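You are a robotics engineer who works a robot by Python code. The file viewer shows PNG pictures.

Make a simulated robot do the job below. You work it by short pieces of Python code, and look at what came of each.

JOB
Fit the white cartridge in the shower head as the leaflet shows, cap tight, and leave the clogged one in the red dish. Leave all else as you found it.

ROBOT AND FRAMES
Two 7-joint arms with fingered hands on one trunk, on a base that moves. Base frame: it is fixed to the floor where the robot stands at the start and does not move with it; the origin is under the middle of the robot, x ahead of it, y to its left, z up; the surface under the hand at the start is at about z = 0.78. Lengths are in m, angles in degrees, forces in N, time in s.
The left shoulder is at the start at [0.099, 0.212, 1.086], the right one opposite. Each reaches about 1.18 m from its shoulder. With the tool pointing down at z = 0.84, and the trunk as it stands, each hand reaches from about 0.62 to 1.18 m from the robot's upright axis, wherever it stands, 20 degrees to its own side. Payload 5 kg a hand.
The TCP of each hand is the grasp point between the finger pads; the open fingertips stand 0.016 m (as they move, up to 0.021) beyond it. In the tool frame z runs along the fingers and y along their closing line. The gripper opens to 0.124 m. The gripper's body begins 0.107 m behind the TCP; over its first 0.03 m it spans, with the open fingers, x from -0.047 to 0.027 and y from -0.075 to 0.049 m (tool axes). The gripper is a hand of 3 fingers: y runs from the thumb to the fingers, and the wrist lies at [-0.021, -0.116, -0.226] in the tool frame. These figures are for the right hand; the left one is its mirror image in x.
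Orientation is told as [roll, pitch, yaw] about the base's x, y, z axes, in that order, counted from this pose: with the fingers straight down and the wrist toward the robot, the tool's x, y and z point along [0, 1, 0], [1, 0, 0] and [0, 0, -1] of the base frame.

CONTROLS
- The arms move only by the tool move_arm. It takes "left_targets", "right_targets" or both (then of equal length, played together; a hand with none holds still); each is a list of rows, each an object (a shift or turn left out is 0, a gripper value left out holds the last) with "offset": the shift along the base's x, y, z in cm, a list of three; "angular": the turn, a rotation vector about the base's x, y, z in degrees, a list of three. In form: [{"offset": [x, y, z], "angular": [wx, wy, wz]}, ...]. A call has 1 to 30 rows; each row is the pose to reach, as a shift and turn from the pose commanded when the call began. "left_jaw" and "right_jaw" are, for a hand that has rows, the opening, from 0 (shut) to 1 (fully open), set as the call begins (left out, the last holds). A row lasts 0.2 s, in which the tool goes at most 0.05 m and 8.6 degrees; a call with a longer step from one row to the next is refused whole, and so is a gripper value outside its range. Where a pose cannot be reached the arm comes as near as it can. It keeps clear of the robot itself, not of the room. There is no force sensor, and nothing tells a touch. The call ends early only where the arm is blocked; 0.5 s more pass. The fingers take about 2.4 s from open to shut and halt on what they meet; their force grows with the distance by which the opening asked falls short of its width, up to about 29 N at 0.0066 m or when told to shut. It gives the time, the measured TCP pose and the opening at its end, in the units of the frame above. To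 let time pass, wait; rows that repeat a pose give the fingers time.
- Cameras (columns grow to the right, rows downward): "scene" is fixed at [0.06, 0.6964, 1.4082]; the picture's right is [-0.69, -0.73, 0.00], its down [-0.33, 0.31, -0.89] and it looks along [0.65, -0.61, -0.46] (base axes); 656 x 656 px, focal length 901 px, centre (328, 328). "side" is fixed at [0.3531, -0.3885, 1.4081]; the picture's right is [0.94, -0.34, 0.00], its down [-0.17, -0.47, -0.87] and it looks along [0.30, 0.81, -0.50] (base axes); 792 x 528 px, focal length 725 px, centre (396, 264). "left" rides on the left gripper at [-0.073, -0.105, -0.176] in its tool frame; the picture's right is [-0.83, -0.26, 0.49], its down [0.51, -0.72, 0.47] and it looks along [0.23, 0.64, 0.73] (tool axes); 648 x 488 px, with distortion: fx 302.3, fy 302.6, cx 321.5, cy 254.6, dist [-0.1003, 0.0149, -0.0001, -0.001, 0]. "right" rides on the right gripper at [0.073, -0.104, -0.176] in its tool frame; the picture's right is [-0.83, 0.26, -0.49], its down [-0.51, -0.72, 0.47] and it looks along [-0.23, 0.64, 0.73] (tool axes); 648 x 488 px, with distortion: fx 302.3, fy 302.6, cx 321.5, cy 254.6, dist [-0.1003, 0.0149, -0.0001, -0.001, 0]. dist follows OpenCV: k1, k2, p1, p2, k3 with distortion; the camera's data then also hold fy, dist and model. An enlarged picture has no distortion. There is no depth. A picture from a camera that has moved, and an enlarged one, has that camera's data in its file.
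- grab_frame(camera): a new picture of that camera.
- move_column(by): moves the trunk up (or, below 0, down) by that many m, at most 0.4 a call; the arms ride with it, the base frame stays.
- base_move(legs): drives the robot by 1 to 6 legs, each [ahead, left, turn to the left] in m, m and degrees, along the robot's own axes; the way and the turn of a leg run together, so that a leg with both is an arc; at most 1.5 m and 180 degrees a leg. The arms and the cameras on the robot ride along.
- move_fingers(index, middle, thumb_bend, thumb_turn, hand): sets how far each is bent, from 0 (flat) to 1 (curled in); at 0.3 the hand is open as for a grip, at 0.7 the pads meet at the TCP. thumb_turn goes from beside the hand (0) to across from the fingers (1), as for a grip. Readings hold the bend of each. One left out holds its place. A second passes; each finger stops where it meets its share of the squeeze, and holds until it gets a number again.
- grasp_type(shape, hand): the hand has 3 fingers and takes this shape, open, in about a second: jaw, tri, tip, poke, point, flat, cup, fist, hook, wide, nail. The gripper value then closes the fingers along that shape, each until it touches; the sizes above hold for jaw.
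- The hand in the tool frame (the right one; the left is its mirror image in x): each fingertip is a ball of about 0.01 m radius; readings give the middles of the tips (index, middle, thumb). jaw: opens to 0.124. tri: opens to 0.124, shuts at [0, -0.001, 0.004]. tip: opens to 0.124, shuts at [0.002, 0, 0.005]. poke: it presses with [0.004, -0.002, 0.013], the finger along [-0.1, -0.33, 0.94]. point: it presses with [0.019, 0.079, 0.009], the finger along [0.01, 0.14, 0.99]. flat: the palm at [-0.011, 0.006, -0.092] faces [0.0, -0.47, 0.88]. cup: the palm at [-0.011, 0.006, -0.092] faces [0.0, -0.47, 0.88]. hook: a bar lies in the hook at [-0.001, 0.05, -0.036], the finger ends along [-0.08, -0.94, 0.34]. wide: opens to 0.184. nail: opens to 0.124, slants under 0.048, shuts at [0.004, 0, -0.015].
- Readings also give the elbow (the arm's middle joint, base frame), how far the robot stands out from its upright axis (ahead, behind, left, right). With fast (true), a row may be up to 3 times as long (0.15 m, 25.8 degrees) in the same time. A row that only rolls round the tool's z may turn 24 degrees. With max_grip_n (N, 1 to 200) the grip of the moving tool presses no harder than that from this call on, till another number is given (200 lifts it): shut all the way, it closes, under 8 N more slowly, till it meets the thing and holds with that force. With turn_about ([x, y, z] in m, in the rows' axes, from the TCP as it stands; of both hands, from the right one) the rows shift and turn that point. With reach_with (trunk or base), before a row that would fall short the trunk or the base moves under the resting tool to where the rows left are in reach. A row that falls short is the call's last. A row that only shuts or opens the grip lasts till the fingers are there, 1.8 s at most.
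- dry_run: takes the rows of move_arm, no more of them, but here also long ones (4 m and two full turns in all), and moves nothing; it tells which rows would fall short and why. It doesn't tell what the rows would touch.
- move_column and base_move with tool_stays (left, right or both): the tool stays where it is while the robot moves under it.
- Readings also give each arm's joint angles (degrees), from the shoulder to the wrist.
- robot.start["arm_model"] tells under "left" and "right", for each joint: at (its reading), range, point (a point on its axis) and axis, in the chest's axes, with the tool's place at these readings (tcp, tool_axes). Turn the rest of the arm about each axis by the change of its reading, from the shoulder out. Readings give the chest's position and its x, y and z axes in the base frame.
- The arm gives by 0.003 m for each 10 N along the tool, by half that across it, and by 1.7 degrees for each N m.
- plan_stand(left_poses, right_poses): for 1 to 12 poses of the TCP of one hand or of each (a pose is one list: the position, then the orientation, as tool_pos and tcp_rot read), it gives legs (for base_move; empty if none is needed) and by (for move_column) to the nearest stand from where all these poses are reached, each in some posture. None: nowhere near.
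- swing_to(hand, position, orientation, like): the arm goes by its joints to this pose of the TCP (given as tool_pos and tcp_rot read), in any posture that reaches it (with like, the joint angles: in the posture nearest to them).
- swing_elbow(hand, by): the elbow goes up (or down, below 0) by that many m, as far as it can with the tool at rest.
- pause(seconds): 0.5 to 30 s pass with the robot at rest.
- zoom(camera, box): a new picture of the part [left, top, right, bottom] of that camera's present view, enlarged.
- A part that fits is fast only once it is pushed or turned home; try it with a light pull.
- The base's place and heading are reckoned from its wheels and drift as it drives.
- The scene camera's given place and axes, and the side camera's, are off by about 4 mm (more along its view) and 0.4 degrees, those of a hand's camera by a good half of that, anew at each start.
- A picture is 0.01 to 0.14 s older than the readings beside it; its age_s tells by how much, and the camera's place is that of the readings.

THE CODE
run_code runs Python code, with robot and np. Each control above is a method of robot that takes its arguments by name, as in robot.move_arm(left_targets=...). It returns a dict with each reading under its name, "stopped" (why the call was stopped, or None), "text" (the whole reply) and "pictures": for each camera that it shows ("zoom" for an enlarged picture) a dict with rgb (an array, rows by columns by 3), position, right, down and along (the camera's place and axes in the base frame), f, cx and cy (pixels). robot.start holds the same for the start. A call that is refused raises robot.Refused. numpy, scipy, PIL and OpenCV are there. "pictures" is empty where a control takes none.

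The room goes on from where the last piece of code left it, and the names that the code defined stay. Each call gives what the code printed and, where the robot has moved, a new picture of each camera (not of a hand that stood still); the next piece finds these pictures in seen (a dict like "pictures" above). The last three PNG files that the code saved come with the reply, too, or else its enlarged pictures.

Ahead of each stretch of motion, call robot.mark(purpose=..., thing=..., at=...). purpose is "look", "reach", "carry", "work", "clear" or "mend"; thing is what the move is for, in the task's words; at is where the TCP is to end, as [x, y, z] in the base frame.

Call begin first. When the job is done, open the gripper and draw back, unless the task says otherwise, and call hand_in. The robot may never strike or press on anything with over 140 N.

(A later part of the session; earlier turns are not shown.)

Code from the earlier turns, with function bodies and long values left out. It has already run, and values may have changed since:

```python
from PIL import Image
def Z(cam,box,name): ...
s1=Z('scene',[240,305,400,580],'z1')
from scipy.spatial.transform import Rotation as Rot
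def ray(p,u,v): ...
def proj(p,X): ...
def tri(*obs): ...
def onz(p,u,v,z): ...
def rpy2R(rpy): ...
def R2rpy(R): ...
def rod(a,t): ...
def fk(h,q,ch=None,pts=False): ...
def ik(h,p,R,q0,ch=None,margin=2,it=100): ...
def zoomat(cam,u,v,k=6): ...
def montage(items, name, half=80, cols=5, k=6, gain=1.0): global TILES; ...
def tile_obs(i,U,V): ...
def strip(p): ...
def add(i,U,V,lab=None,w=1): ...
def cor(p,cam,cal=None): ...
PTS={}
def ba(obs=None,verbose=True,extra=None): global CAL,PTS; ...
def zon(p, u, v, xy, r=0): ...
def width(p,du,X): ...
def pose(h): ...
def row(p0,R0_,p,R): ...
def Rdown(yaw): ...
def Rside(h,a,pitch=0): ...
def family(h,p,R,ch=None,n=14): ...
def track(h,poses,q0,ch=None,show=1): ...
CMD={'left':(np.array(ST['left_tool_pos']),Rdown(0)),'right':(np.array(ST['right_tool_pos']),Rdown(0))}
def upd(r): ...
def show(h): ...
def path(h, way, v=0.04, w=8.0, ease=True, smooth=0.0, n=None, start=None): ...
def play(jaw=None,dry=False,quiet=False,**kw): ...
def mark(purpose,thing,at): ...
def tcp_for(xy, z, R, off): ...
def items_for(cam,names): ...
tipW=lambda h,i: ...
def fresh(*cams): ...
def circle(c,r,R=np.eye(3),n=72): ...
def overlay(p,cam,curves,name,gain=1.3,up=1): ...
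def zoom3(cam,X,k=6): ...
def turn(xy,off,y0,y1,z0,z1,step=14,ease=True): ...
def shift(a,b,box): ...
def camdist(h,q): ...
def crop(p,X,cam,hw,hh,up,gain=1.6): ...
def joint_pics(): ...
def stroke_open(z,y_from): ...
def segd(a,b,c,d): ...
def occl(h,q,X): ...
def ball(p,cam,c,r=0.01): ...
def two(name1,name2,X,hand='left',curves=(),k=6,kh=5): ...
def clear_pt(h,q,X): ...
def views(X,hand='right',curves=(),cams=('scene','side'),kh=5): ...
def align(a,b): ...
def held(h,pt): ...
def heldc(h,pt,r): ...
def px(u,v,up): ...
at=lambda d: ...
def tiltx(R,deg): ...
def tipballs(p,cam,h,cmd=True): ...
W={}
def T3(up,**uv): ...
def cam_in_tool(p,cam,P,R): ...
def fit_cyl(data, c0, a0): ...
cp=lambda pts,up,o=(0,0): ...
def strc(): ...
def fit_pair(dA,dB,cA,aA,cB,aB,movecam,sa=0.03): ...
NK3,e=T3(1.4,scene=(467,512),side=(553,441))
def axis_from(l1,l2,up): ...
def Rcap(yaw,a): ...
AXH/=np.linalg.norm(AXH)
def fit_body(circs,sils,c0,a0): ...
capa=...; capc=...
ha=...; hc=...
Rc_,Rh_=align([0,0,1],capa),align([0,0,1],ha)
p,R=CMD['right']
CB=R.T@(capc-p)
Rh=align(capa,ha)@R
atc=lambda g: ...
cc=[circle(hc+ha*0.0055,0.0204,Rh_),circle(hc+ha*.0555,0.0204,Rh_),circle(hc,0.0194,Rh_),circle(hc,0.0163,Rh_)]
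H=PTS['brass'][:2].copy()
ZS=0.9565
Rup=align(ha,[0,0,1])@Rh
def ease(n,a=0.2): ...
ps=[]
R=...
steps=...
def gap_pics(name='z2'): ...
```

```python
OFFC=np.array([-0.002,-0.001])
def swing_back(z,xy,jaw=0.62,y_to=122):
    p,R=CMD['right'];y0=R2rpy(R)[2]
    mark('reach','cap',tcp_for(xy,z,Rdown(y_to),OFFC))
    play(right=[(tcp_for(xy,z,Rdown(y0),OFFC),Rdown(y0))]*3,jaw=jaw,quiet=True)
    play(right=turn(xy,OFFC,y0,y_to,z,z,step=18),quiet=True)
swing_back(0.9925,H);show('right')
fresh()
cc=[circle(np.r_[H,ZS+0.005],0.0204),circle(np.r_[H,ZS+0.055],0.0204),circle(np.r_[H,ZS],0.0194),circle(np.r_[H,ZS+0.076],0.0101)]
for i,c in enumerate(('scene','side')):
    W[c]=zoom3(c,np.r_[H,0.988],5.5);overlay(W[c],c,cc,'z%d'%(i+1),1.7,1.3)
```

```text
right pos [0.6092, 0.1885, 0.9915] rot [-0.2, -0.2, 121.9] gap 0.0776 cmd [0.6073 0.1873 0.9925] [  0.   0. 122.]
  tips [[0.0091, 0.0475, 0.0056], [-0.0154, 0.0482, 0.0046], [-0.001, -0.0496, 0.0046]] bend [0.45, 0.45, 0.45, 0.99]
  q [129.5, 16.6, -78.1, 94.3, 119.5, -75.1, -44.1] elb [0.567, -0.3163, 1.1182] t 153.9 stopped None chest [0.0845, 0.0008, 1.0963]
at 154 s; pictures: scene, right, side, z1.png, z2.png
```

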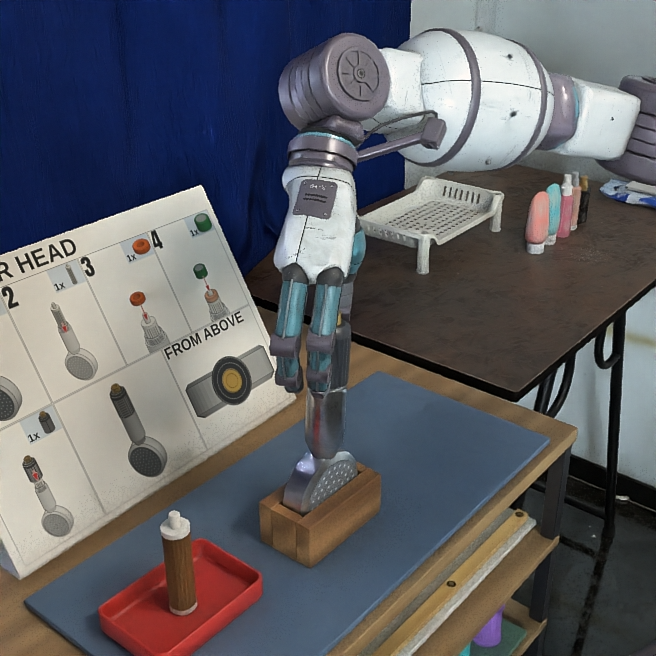

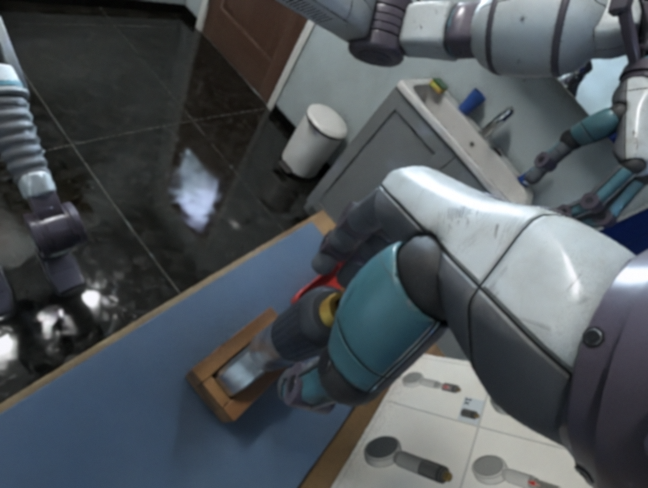

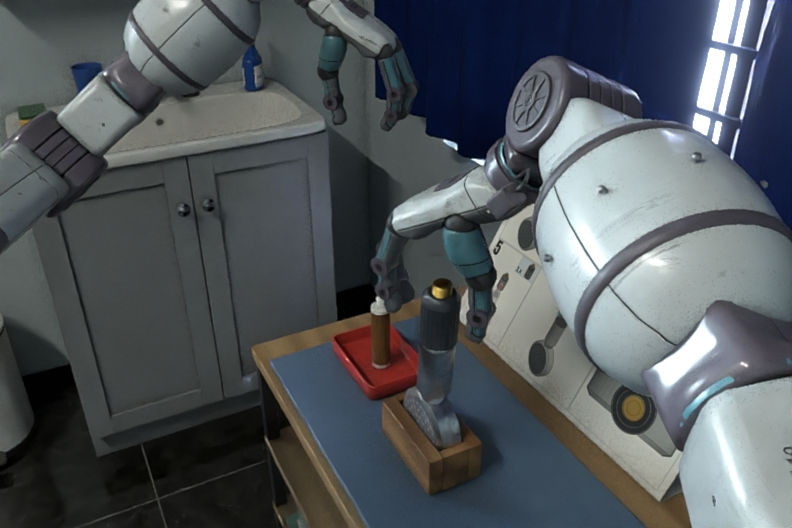

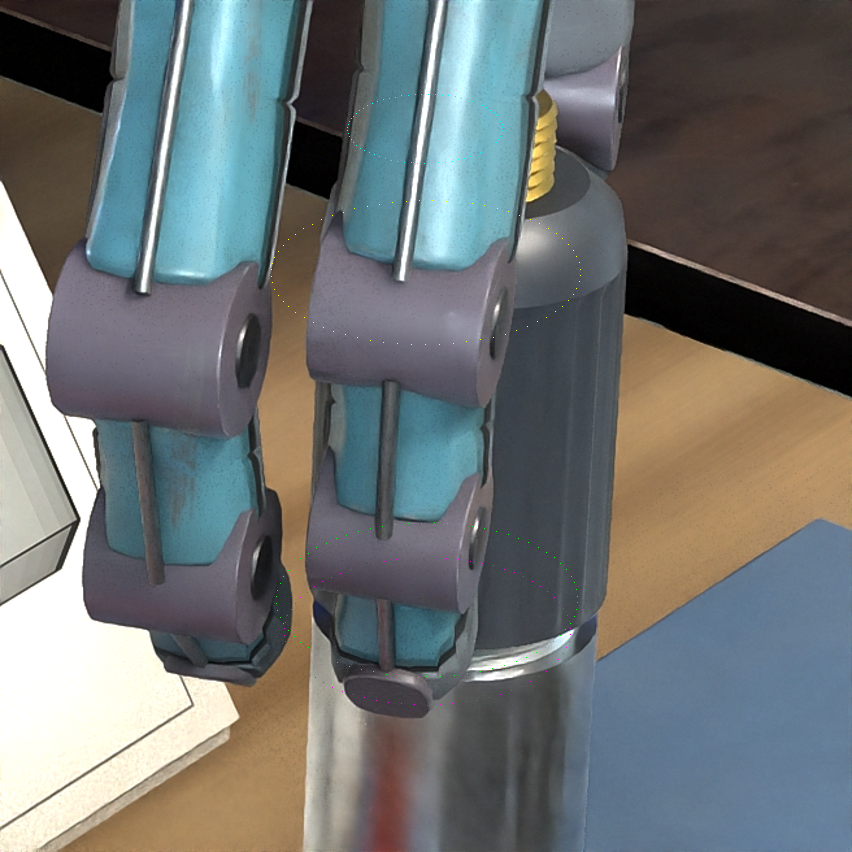

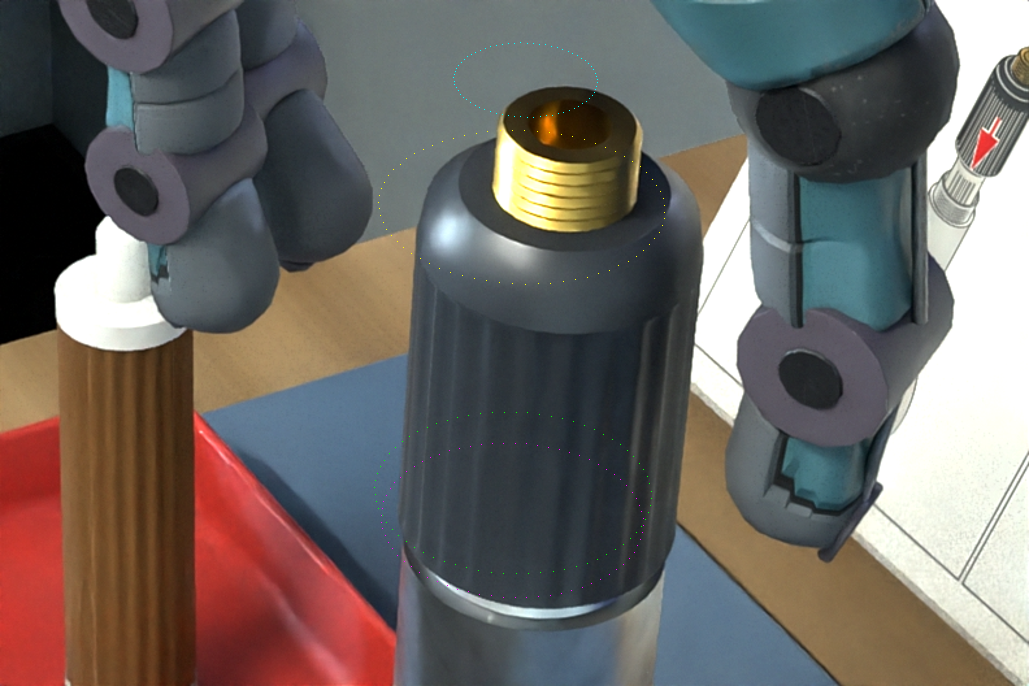

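```python
Q={c:cor(W[c],c) for c in ('scene','side')};u=1.3
capc,capa,dr,e=fit_body([(Q['side'],cp([(408,548),(450,586),(520,606),(580,606),(630,592),(665,562)],u),0.0203,0),
  (Q['side'],cp([(430,285),(490,318),(570,333),(640,322),(685,295)],u),0.0203,0.05),
  (Q['scene'],cp([(480,650),(540,642),(590,620)],u),0.0203,0)],
  [(Q['scene'],cp([(626,280),(616,450),(607,590)],u),0.0203),(Q['scene'],cp([(595,680),(584,850),(311,660),(303,850)],u),0.0193),
   (Q['side'],cp([(413,270),(400,510),(700,270),(676,520)],u),0.0203)],np.r_[H+[0.001,-0.007],0.961],[0.01,-0.07,1])
print(capc,capa,dr,e)
fresh();Rc_=align([0,0,1],capa)
cc=[circle(capc,0.0204,Rc_),circle(capc+capa*0.05,0.0204,Rc_),circle(capc+capa*0.071,0.0101,Rc_)]
for i,c in enumerate(('scene','side')):
    overlay(zoom3(c,np.r_[H,0.988],5.5),c,cc,'z%d'%(i+1),1.7,1.1)
```

```text
[0.6106 0.1808 0.961 ] [ 0.0021 -0.0721  0.9974] 0.07 0.18
at 154 s; pictures: z1.png, z2.png
```

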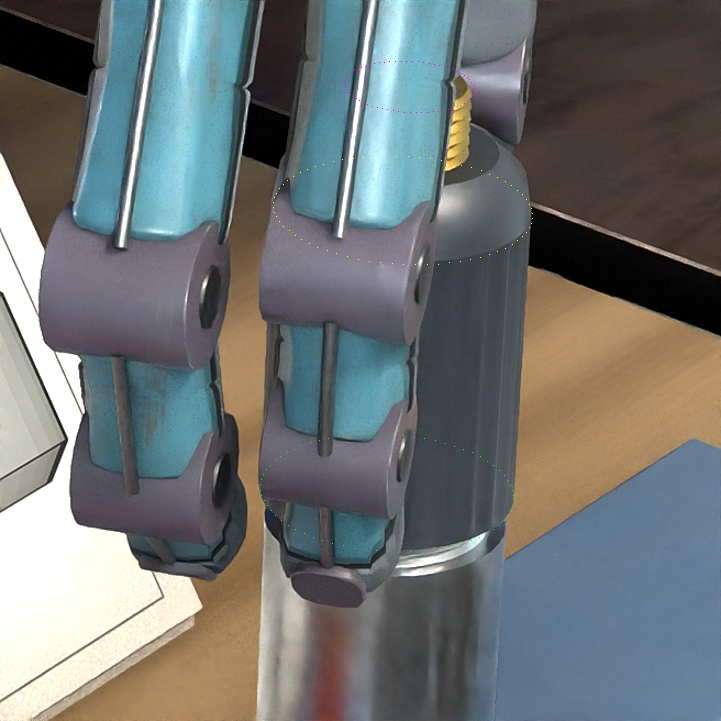

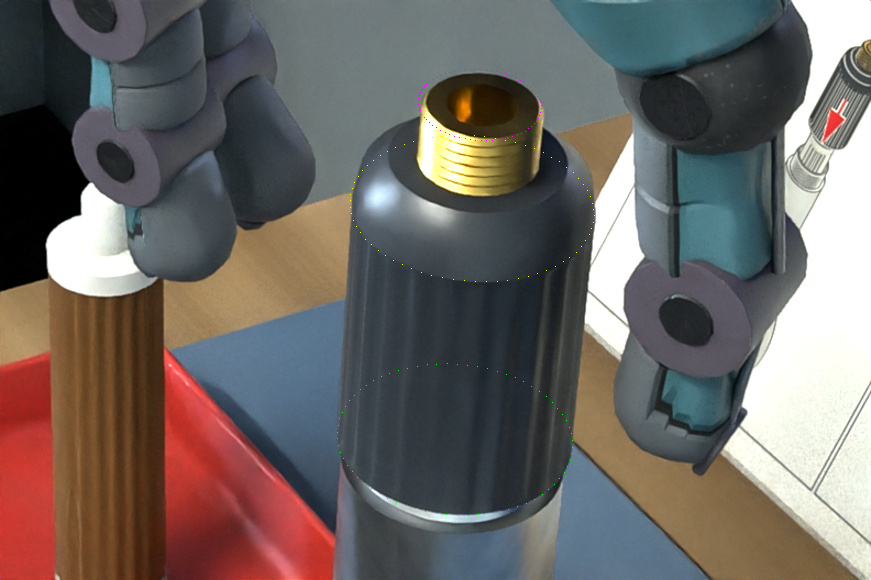

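```python
AS=np.array([0.003,-0.072,1.]);AS/=np.linalg.norm(AS);S0=capc-AS*0.005
def cpose(yaw,g,off=None):
    R=Rcap(yaw,AS);o=OFFC if off is None else off
    return S0+AS*(g+0.031)-R@np.r_[o,0],R
def cturn(y0,y1,g0,g1,step=15):
    n=int(np.ceil(abs(y1-y0)/step*1.25));return [cpose(y0+(y1-y0)*s,g0+(g1-g0)*s) for s in ease(n)]
Y1,Y0=120,-72
play(right=cturn(Y1,-55,0.005,0.004),dry=True)
def tighten(g,first=False,force=16,y_end=None):
    y_end=Y0 if y_end is None else y_end
    mark('work','cap',cpose(y_end,g-0.0013)[0])
    if first: play(right=path('right',[cpose(Y1,g)],n=2),quiet=True,jaw=0.5)
    play(right=[cpose(Y1,g)],jaw=0.0,max_grip_n=7,quiet=True)
    return play(right=cturn(Y1,y_end,g,g-0.0013),max_grip_n=force)
def regrip(g,y_from=None):
    y_from=Y0 if y_from is None else y_from
    mark('reach','cap',cpose(Y1,g)[0])
    play(right=[cpose(y_from,g)]*2,jaw=0.52,quiet=True)
    return play(right=cturn(y_from,Y1,g,g,step=18),quiet=True)
r=tighten(0.005,True)
def gap_tile():
    fresh('scene');X=S0+[0,0,0.001];return crop(zoom3('scene',X),X,'scene',150,60,3)
tiles=[gap_tile()]
if not r['stopped']:
    r=regrip(0.004)
    fresh('side','scene');overlay(zoom3('side',np.r_[H,0.988],5.5),'side',cc,'z1',1.7,1.0)
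im=Image.new('RGB',(900,360*len(tiles)))
for i,t in enumerate(tiles): im.paste(t,(0,360*i))
im.save('z2.png')
```

```text
every row is in reach
right fingertips at the last pose, as now bent (base frame): [[0.649, 0.146, 0.983], [0.629, 0.132, 0.982], [0.585, 0.221, 0.989]]
right pos [0.6133, 0.1788, 0.9902] rot [1.4, 4.3, -72.2] gap 0.0304 cmd [0.6129 0.1783 0.9906] [  1.1   4.  -72. ]
  tips [[0.0083, 0.0231, 0.0051], [-0.0162, 0.0222, 0.0045], [0.0, -0.0302, 0.0034]] bend [0.61, 0.62, 0.58, 1.0]
  q [153.4, -0.8, -100.7, 94.8, 105.7, -108.9, 162.2] elb [0.5256, -0.1717, 1.3014] t 160.0 stopped None chest [0.0817, -0.0006, 1.0993]
at 165 s; pictures: scene, right, side, z1.png, z2.png
```

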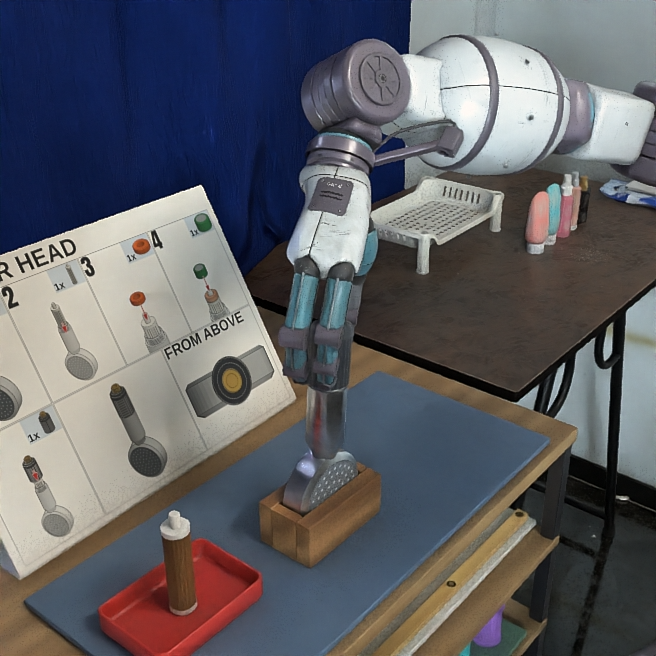

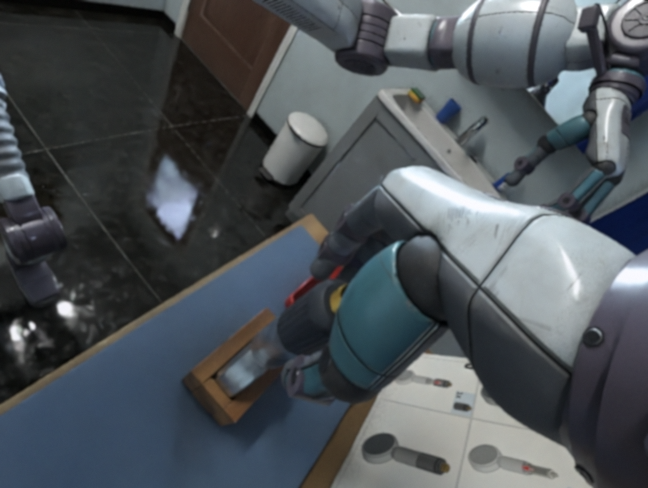

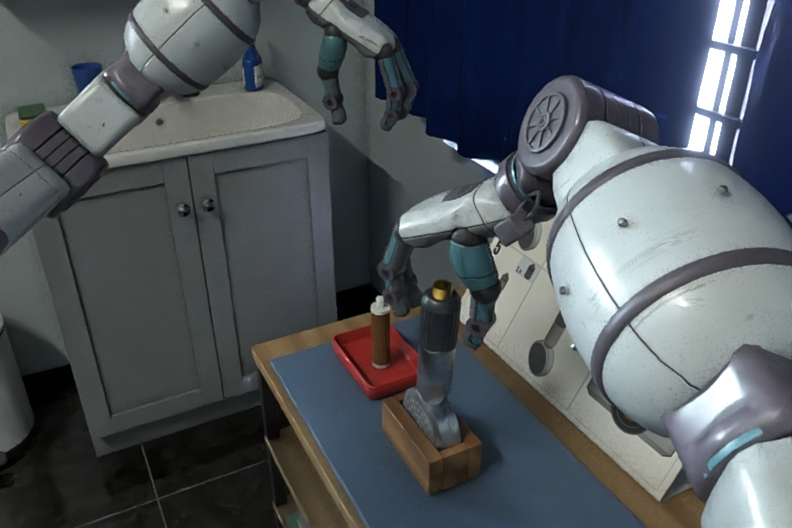

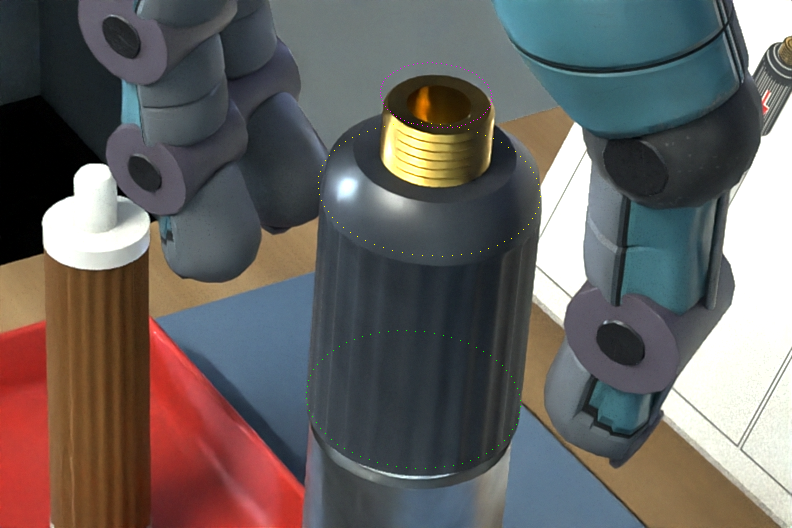

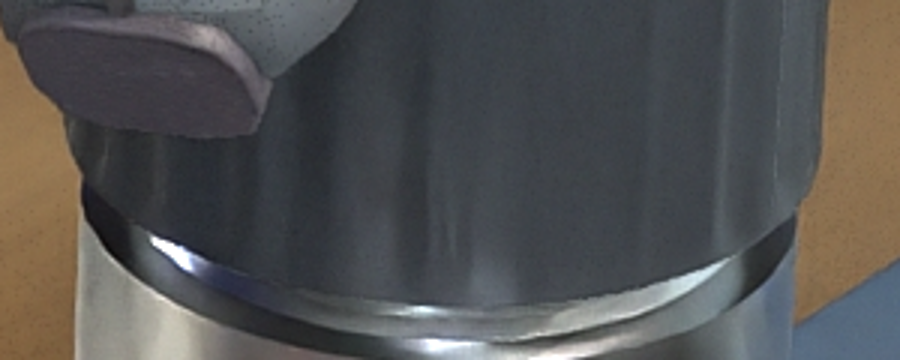

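```python
def gap_tile():
    fresh('scene');X=S0+[0,0,-0.003];return crop(zoom3('scene',X),X,'scene',150,55,3)
tiles=[]
for g in (0.004,0.003,0.002):
    r=tighten(g)
    tiles.append(gap_tile())
    if r['stopped']: break
    r=regrip(g-0.001)
    if r['stopped']: break
im=Image.new('RGB',(900,330*len(tiles)))
for i,t in enumerate(tiles): im.paste(t,(0,330*i))
im.save('z2.png')
fresh('side','scene');overlay(zoom3('side',np.r_[H,0.988],5.5),'side',cc,'z1',1.7,1.0)
b=Z('scene',[240,305,400,580],'z3');print('block',shift(s1,b,(170,500,340,640)))
```

```text
right pos [0.6133, 0.179, 0.9888] rot [1.2, 4.2, -71.9] gap 0.0279 cmd [0.6129 0.1784 0.9896] [  1.1   4.  -72. ]
  tips [[0.0082, 0.0243, 0.0047], [-0.0155, 0.0219, 0.0065], [-0.0001, -0.0293, 0.0042]] bend [0.61, 0.62, 0.59, 1.0]
  q [155.1, -1.1, -102.3, 94.8, 107.1, -107.2, 161.2] elb [0.5206, -0.1684, 1.3127] t 170.2 stopped None chest [0.082, 0.0004, 1.0975]
right pos [0.614, 0.1793, 0.9889] rot [1.1, 4.1, -72.1] gap 0.0294 cmd [0.6129 0.1785 0.9886] [  1.1   4.  -72. ]
  tips [[0.0075, 0.0228, 0.0048], [-0.0158, 0.0213, 0.0051], [0.0007, -0.0289, 0.0028]] bend [0.61, 0.63, 0.58, 1.0]
  q [153.2, -0.8, -100.5, 94.7, 105.6, -109.3, 162.0] elb [0.5272, -0.1717, 1.2976] t 180.7 stopped None chest [0.0836, 0.0003, 1.0969]
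right pos [0.6132, 0.1796, 0.9875] rot [1.1, 3.9, -71.8] gap 0.0322 cmd [0.6129 0.1786 0.9876] [  1.1   4.  -72. ]
  tips [[0.0081, 0.0257, 0.0047], [-0.0161, 0.0229, 0.004], [-0.0008, -0.0291, 0.0023]] bend [0.6, 0.62, 0.6, 1.0]
  q [154.0, -1.1, -101.8, 95.0, 106.2, -107.9, 161.6] elb [0.5255, -0.1671, 1.3016] t 191.4 stopped None chest [0.0827, 0.0005, 1.0996]
block (array([-0.05,  0.1 ], dtype=float32), 0.986)
at 196 s; pictures: scene, side, z2.png, z1.png, z3.png
```

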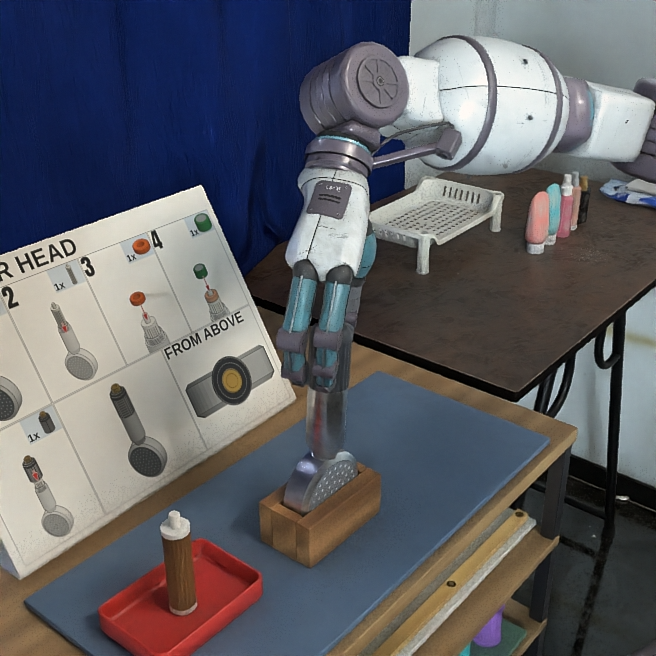

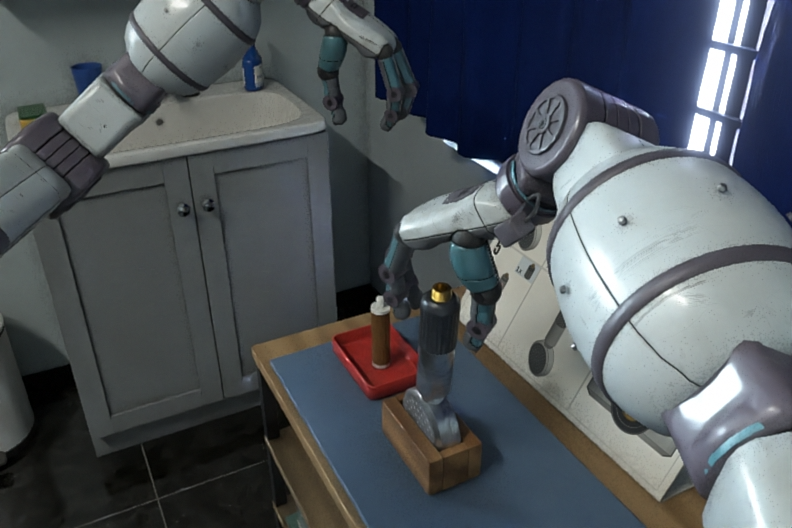

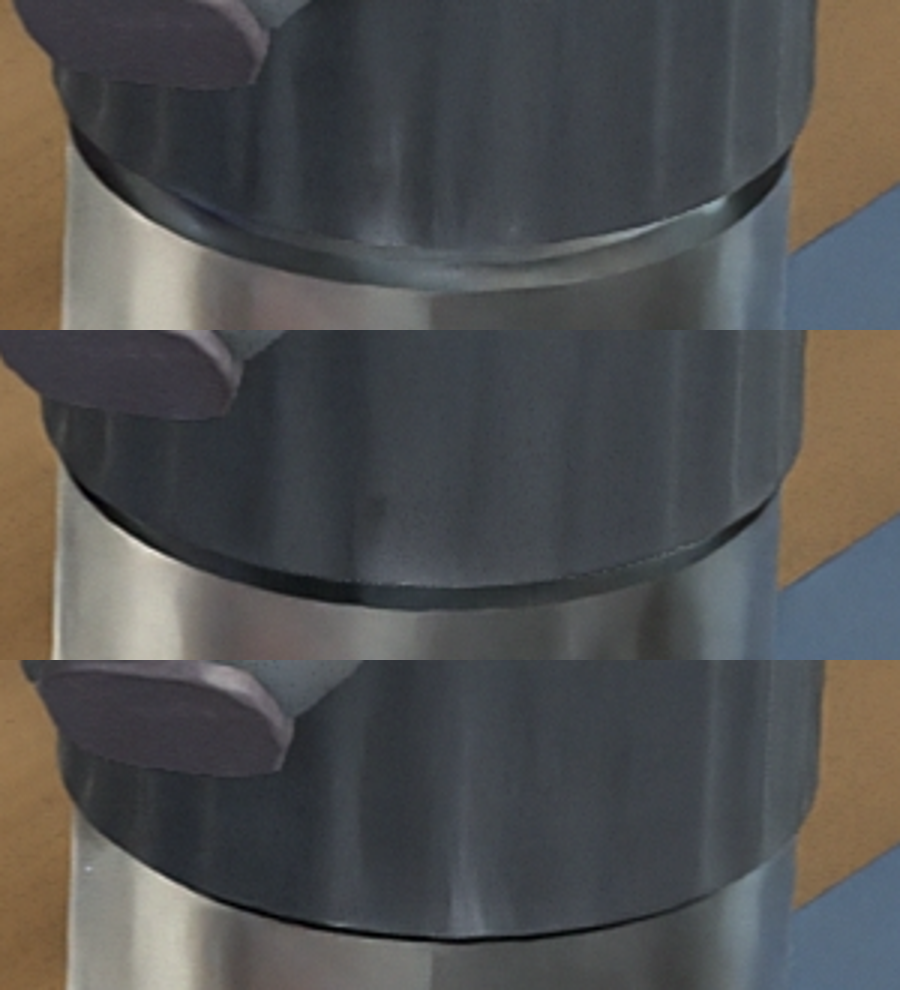

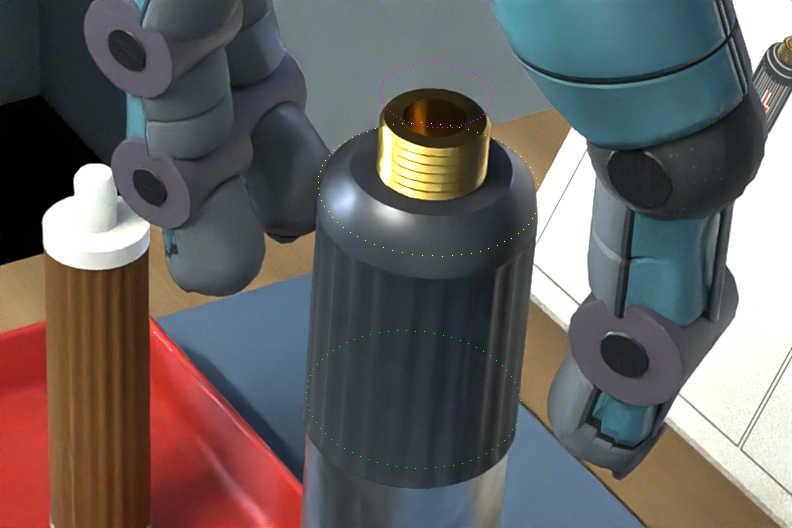

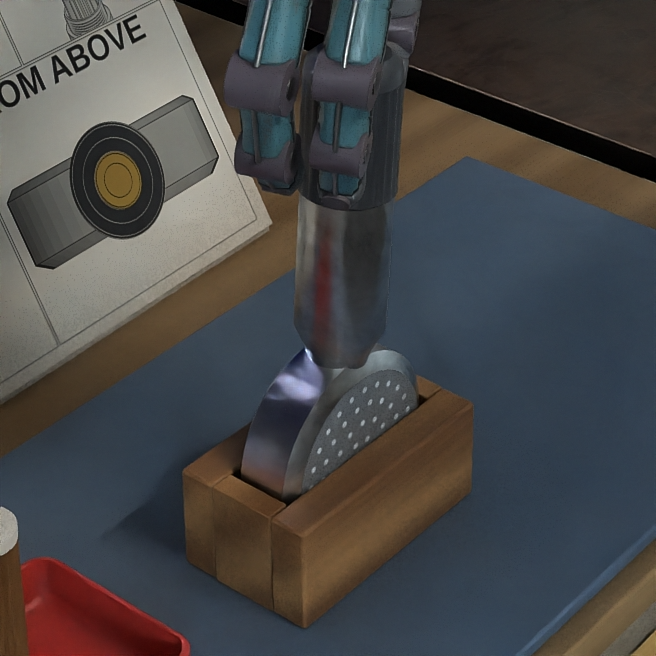

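```python
g=0.001
mark('work','cap',cpose(-72,-0.0003)[0])
play(right=[cpose(Y1,g)],jaw=0.0,max_grip_n=7,quiet=True)
r=play(right=cturn(Y1,-48,g,-0.0002,step=12),max_grip_n=200)
fresh();XC=S0+AS*0.035
t1=zoom3('scene',XC,6);u1=zoom3('right',S0+AS*0.02,5)
if not r['stopped']:
    r=play(right=cturn(-48,-70,-0.0002,-0.0003,step=6))
fresh();t2=zoom3('scene',XC,6);u2=zoom3('right',S0+AS*0.02,5)
def side_by_side(ps,name,gain=1.8):
    Image.fromarray(np.clip(np.concatenate([p['rgb'] for p in ps],1)*float(gain),0,255).astype(np.uint8)).save(name+'.png')
side_by_side([t1,t2],'z1');side_by_side([u1,u2],'z2',2.2)
b=Z('scene',[240,305,400,580],'z3');print('block',shift(s1,b,(170,500,340,640)),shift(s1,b,(420,390,490,520)))
```

```text
right pos [0.6139, 0.1801, 0.9861] rot [2.8, 3.1, -46.6] gap 0.0281 cmd [0.6128 0.1795 0.9868] [  2.6   3.2 -47.9]
  tips [[0.0094, 0.022, 0.0043], [-0.0157, 0.0218, 0.0042], [-0.0113, -0.0278, 0.0021]] bend [0.63, 0.63, 0.6, 1.0]
  q [152.0, 3.3, -98.2, 103.8, 91.7, -103.9, 143.1] elb [0.5327, -0.2026, 1.2946] t 202.2 stopped None chest [0.0818, -0.0002, 1.0991]
right pos [0.6178, 0.1766, 0.9861] rot [0.9, 3.4, -70.1] gap 0.0156 cmd [0.6129 0.1787 0.9866] [  1.2   3.9 -70. ]
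  tips [[0.0076, 0.0094, 0.0022], [-0.0161, 0.0183, 0.0056], [0.0148, -0.0054, -0.0021]] bend [0.71, 0.64, 0.66, 0.96]
  q [153.8, -1.0, -101.7, 95.1, 104.9, -108.3, 159.9] elb [0.526, -0.1673, 1.3028] t 203.7 stopped None chest [0.0832, -0.0003, 1.0988]
block (array([ 0.97, -1.05], dtype=float32), 0.978) (array([ 0.91, -0.74], dtype=float32), 0.982)
at 204 s; pictures: scene, right, side, z1.png, z2.png, z3.png
```

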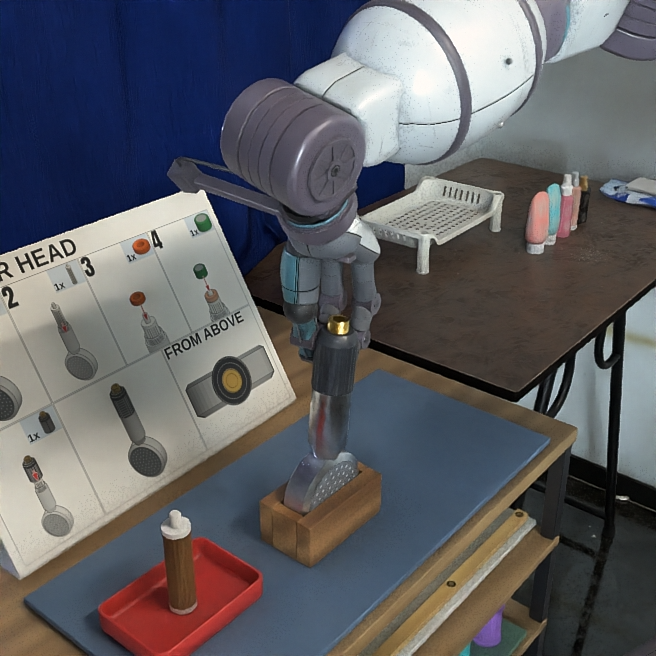

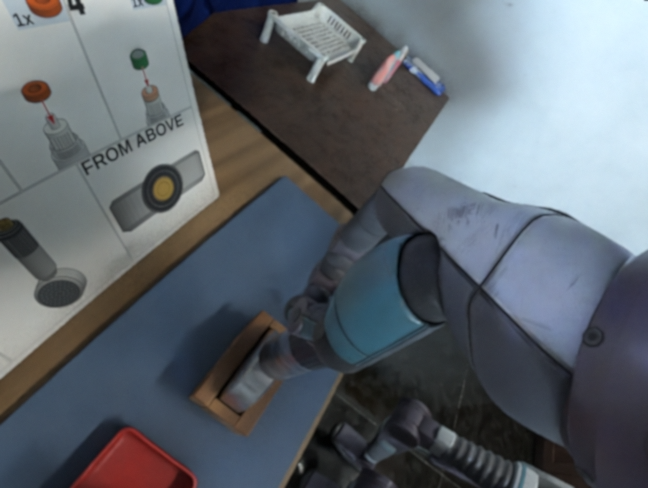

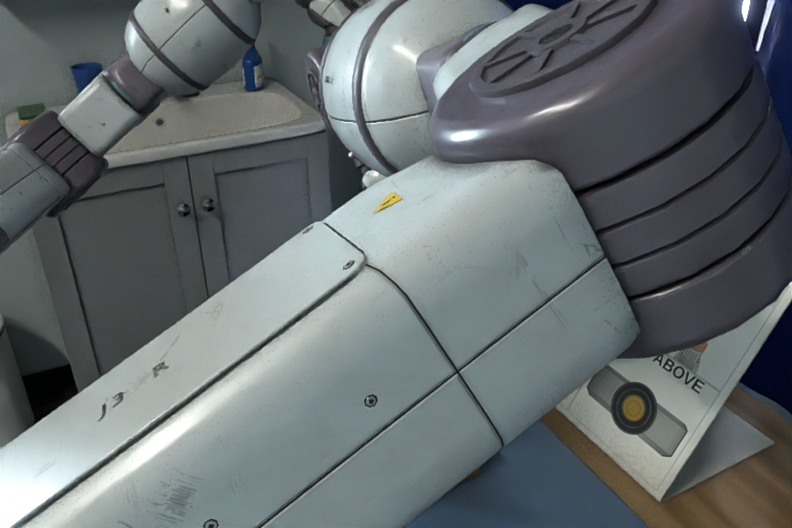

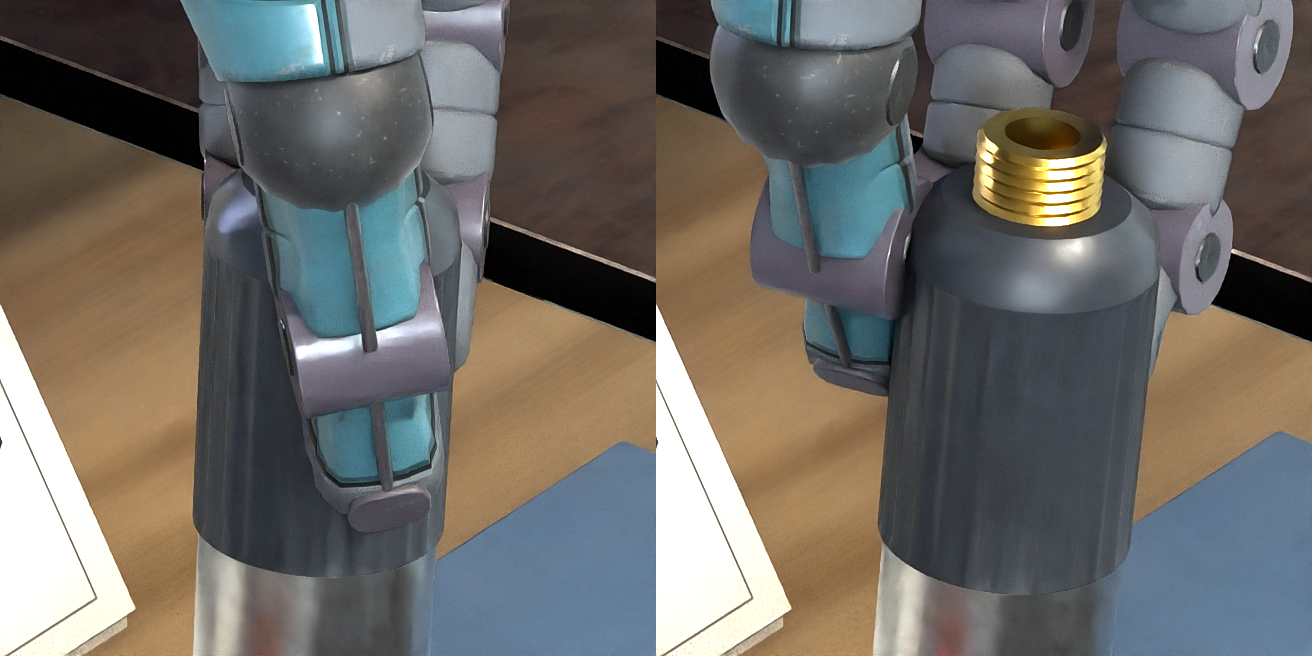

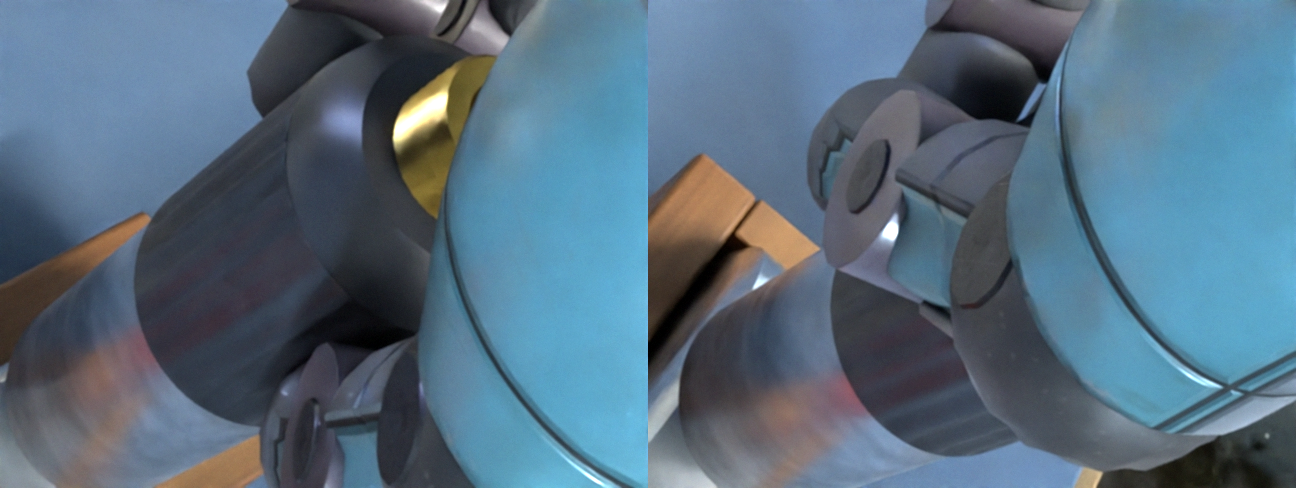

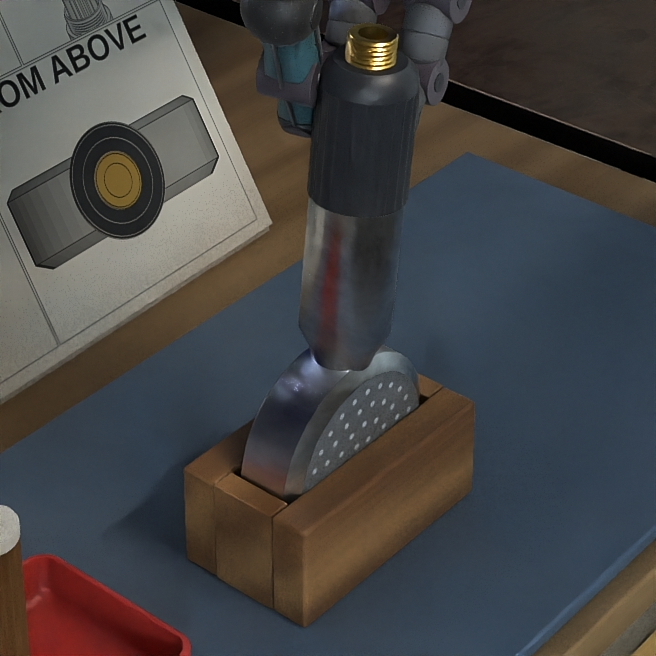

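```python
p,R=CMD['right']
mark('mend','cap',p)
play(right=[(p+R[:,0]*d,R) for d in (0.002,0.004,0.005,0.005,0.004,0.002)],jaw=0.7)
fresh()
b=Z('scene',[240,305,400,580],'z1');print('block',shift(s1,b,(170,500,340,640)),shift(s1,b,(420,390,490,520)),'head',shift(s1,b,(310,385,400,450)))
cc=[circle(S0,0.0204,align([0,0,1],AS)),circle(S0+AS*0.05,0.0204,align([0,0,1],AS)),circle(S0+AS*0.071,0.0101,align([0,0,1],AS))]
t3=zoom3('scene',XC,6);overlay(t3,'scene',cc,'z2',1.7,1.3);overlay(zoom3('right',S0+AS*0.02,4),'right',cc,'z3',1.8,1.3)
```

```text
right pos [0.6147, 0.1804, 0.9862] rot [1.4, 4.1, -70.2] gap 0.086 cmd [0.6148 0.1794 0.9867] [  1.2   3.9 -70. ]
  tips [[0.0083, 0.0534, 0.0047], [-0.0164, 0.053, 0.0049], [-0.0001, -0.0536, 0.0042]] bend [0.42, 0.42, 0.42, 0.99]
  q [153.6, -0.7, -101.4, 95.4, 104.8, -107.7, 160.3] elb [0.5287, -0.1677, 1.3013] t 205.4 stopped None chest [0.083, -0.0003, 1.0987]
block (array([0.13, 0.33], dtype=float32), 0.973) (array([0.09, 0.47], dtype=float32), 0.953) head (array([ 1.73, -1.55], dtype=float32), 0.761)
at 205 s; pictures: scene, right, side, z1.png, z2.png, z3.png
```

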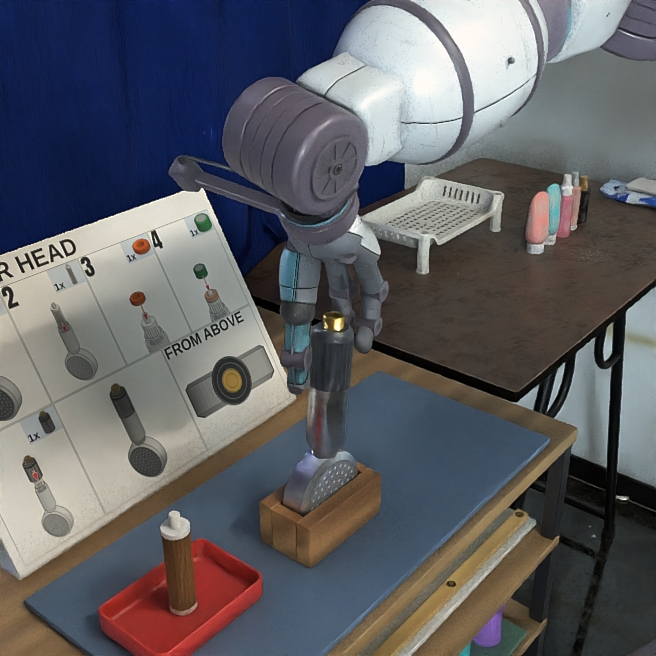

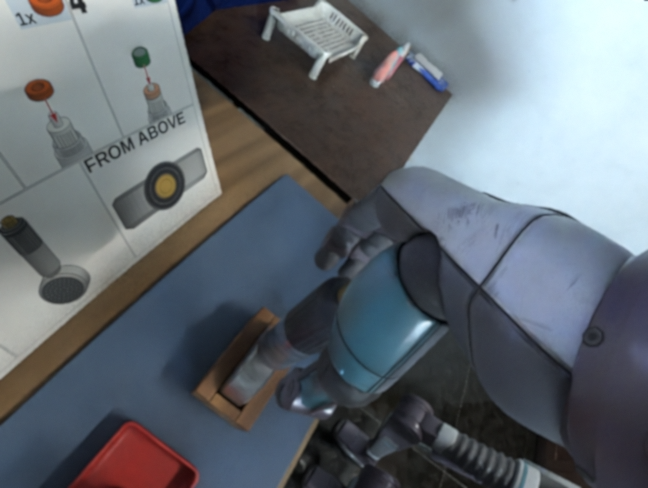

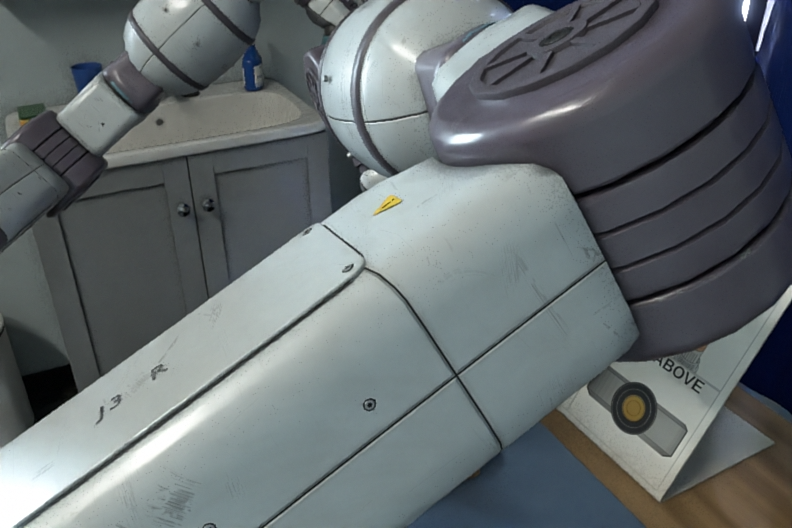

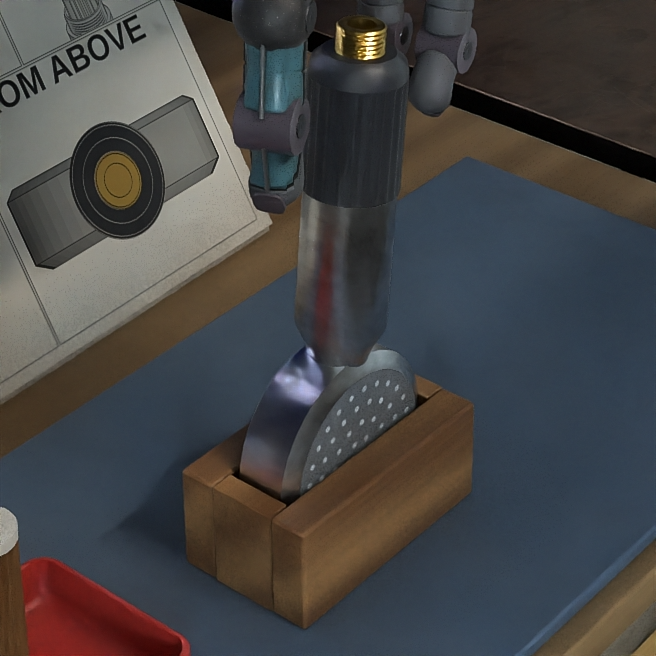

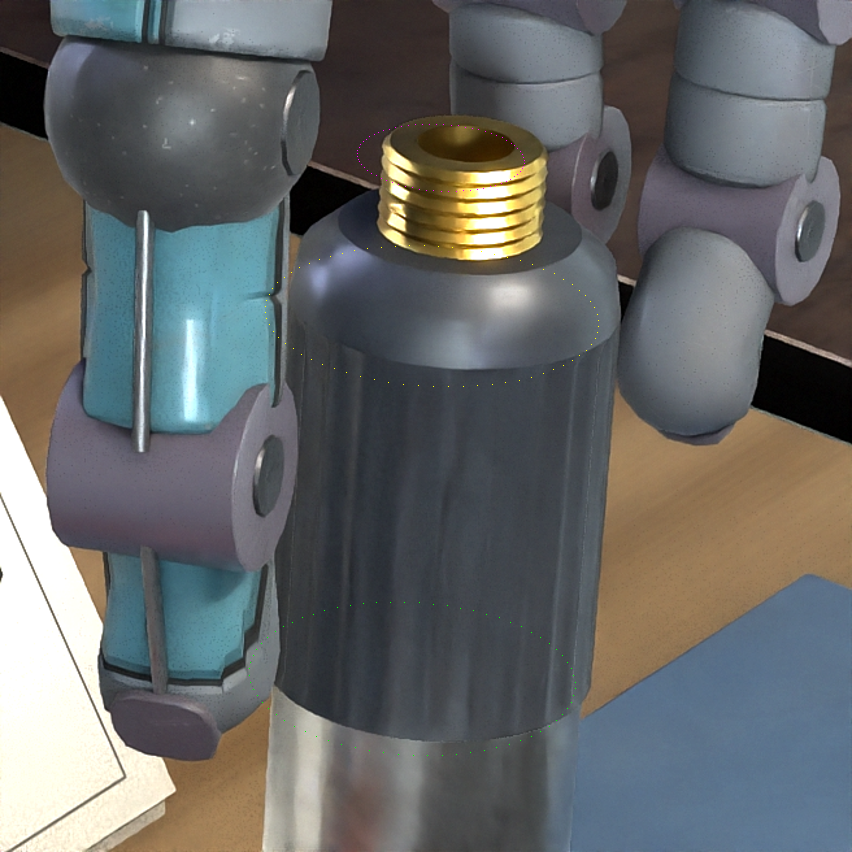

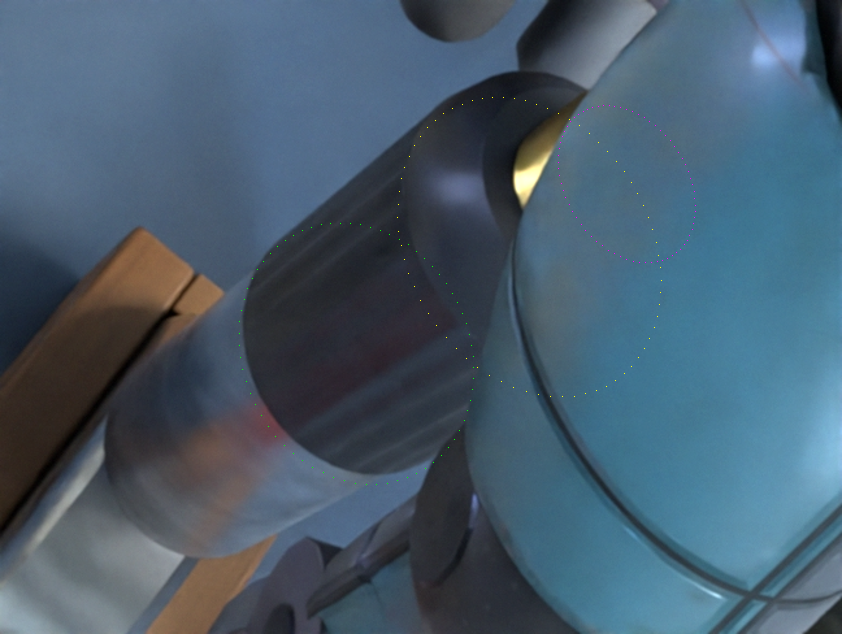

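```python
S0=S0+[0.0004,-0.0036,0];AS=np.array([0.006,-0.080,1.]);AS/=np.linalg.norm(AS)
mark('mend','cap',cpose(-58,0)[0])
play(right=path('right',[cpose(-45,0)],n=4),jaw=0.5,quiet=True)
play(right=[cpose(-45,0)],jaw=0.0,max_grip_n=7)
fresh();v1=zoom3('scene',S0+AS*0.03,6);w1=zoom3('right',S0+AS*0.02,5)
play(right=[cpose(y,0) for y in (-45,-47,-51,-55,-58,-59)],max_grip_n=200)
fresh();v2=zoom3('scene',S0+AS*0.03,6);w2=zoom3('right',S0+AS*0.02,5)
side_by_side([v1,v2],'z1');side_by_side([w1,w2],'z2',2.4)
```

```text
right pos [0.6142, 0.1769, 0.986] rot [2.9, 3.4, -45.2] gap 0.031 cmd [0.6133 0.1758 0.987 ] [  3.    3.5 -44.9]
  tips [[0.009, 0.0239, 0.0051], [-0.0159, 0.023, 0.0052], [-0.0003, -0.0309, 0.0041]] bend [0.61, 0.61, 0.58, 1.0]
  q [154.7, 3.7, -100.6, 104.5, 93.1, -100.4, 141.8] elb [0.5208, -0.2077, 1.3127] t 208.5 stopped None chest [0.0829, -0.0003, 1.0989]
right pos [0.6144, 0.1766, 0.9859] rot [2.1, 3.8, -57.9] gap 0.0255 cmd [0.6134 0.1753 0.9869] [  2.1   4.1 -58.9]
  tips [[0.0091, 0.0204, 0.004], [-0.0159, 0.0236, 0.0063], [-0.0055, -0.0282, 0.0028]] bend [0.64, 0.61, 0.6, 1.0]
  q [154.0, 1.4, -100.8, 100.1, 98.9, -104.8, 151.4] elb [0.5256, -0.1895, 1.3044] t 210.1 stopped None chest [0.0832, -0.0001, 1.0989]
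at 210 s; pictures: scene, right, side, z1.png, z2.png
```

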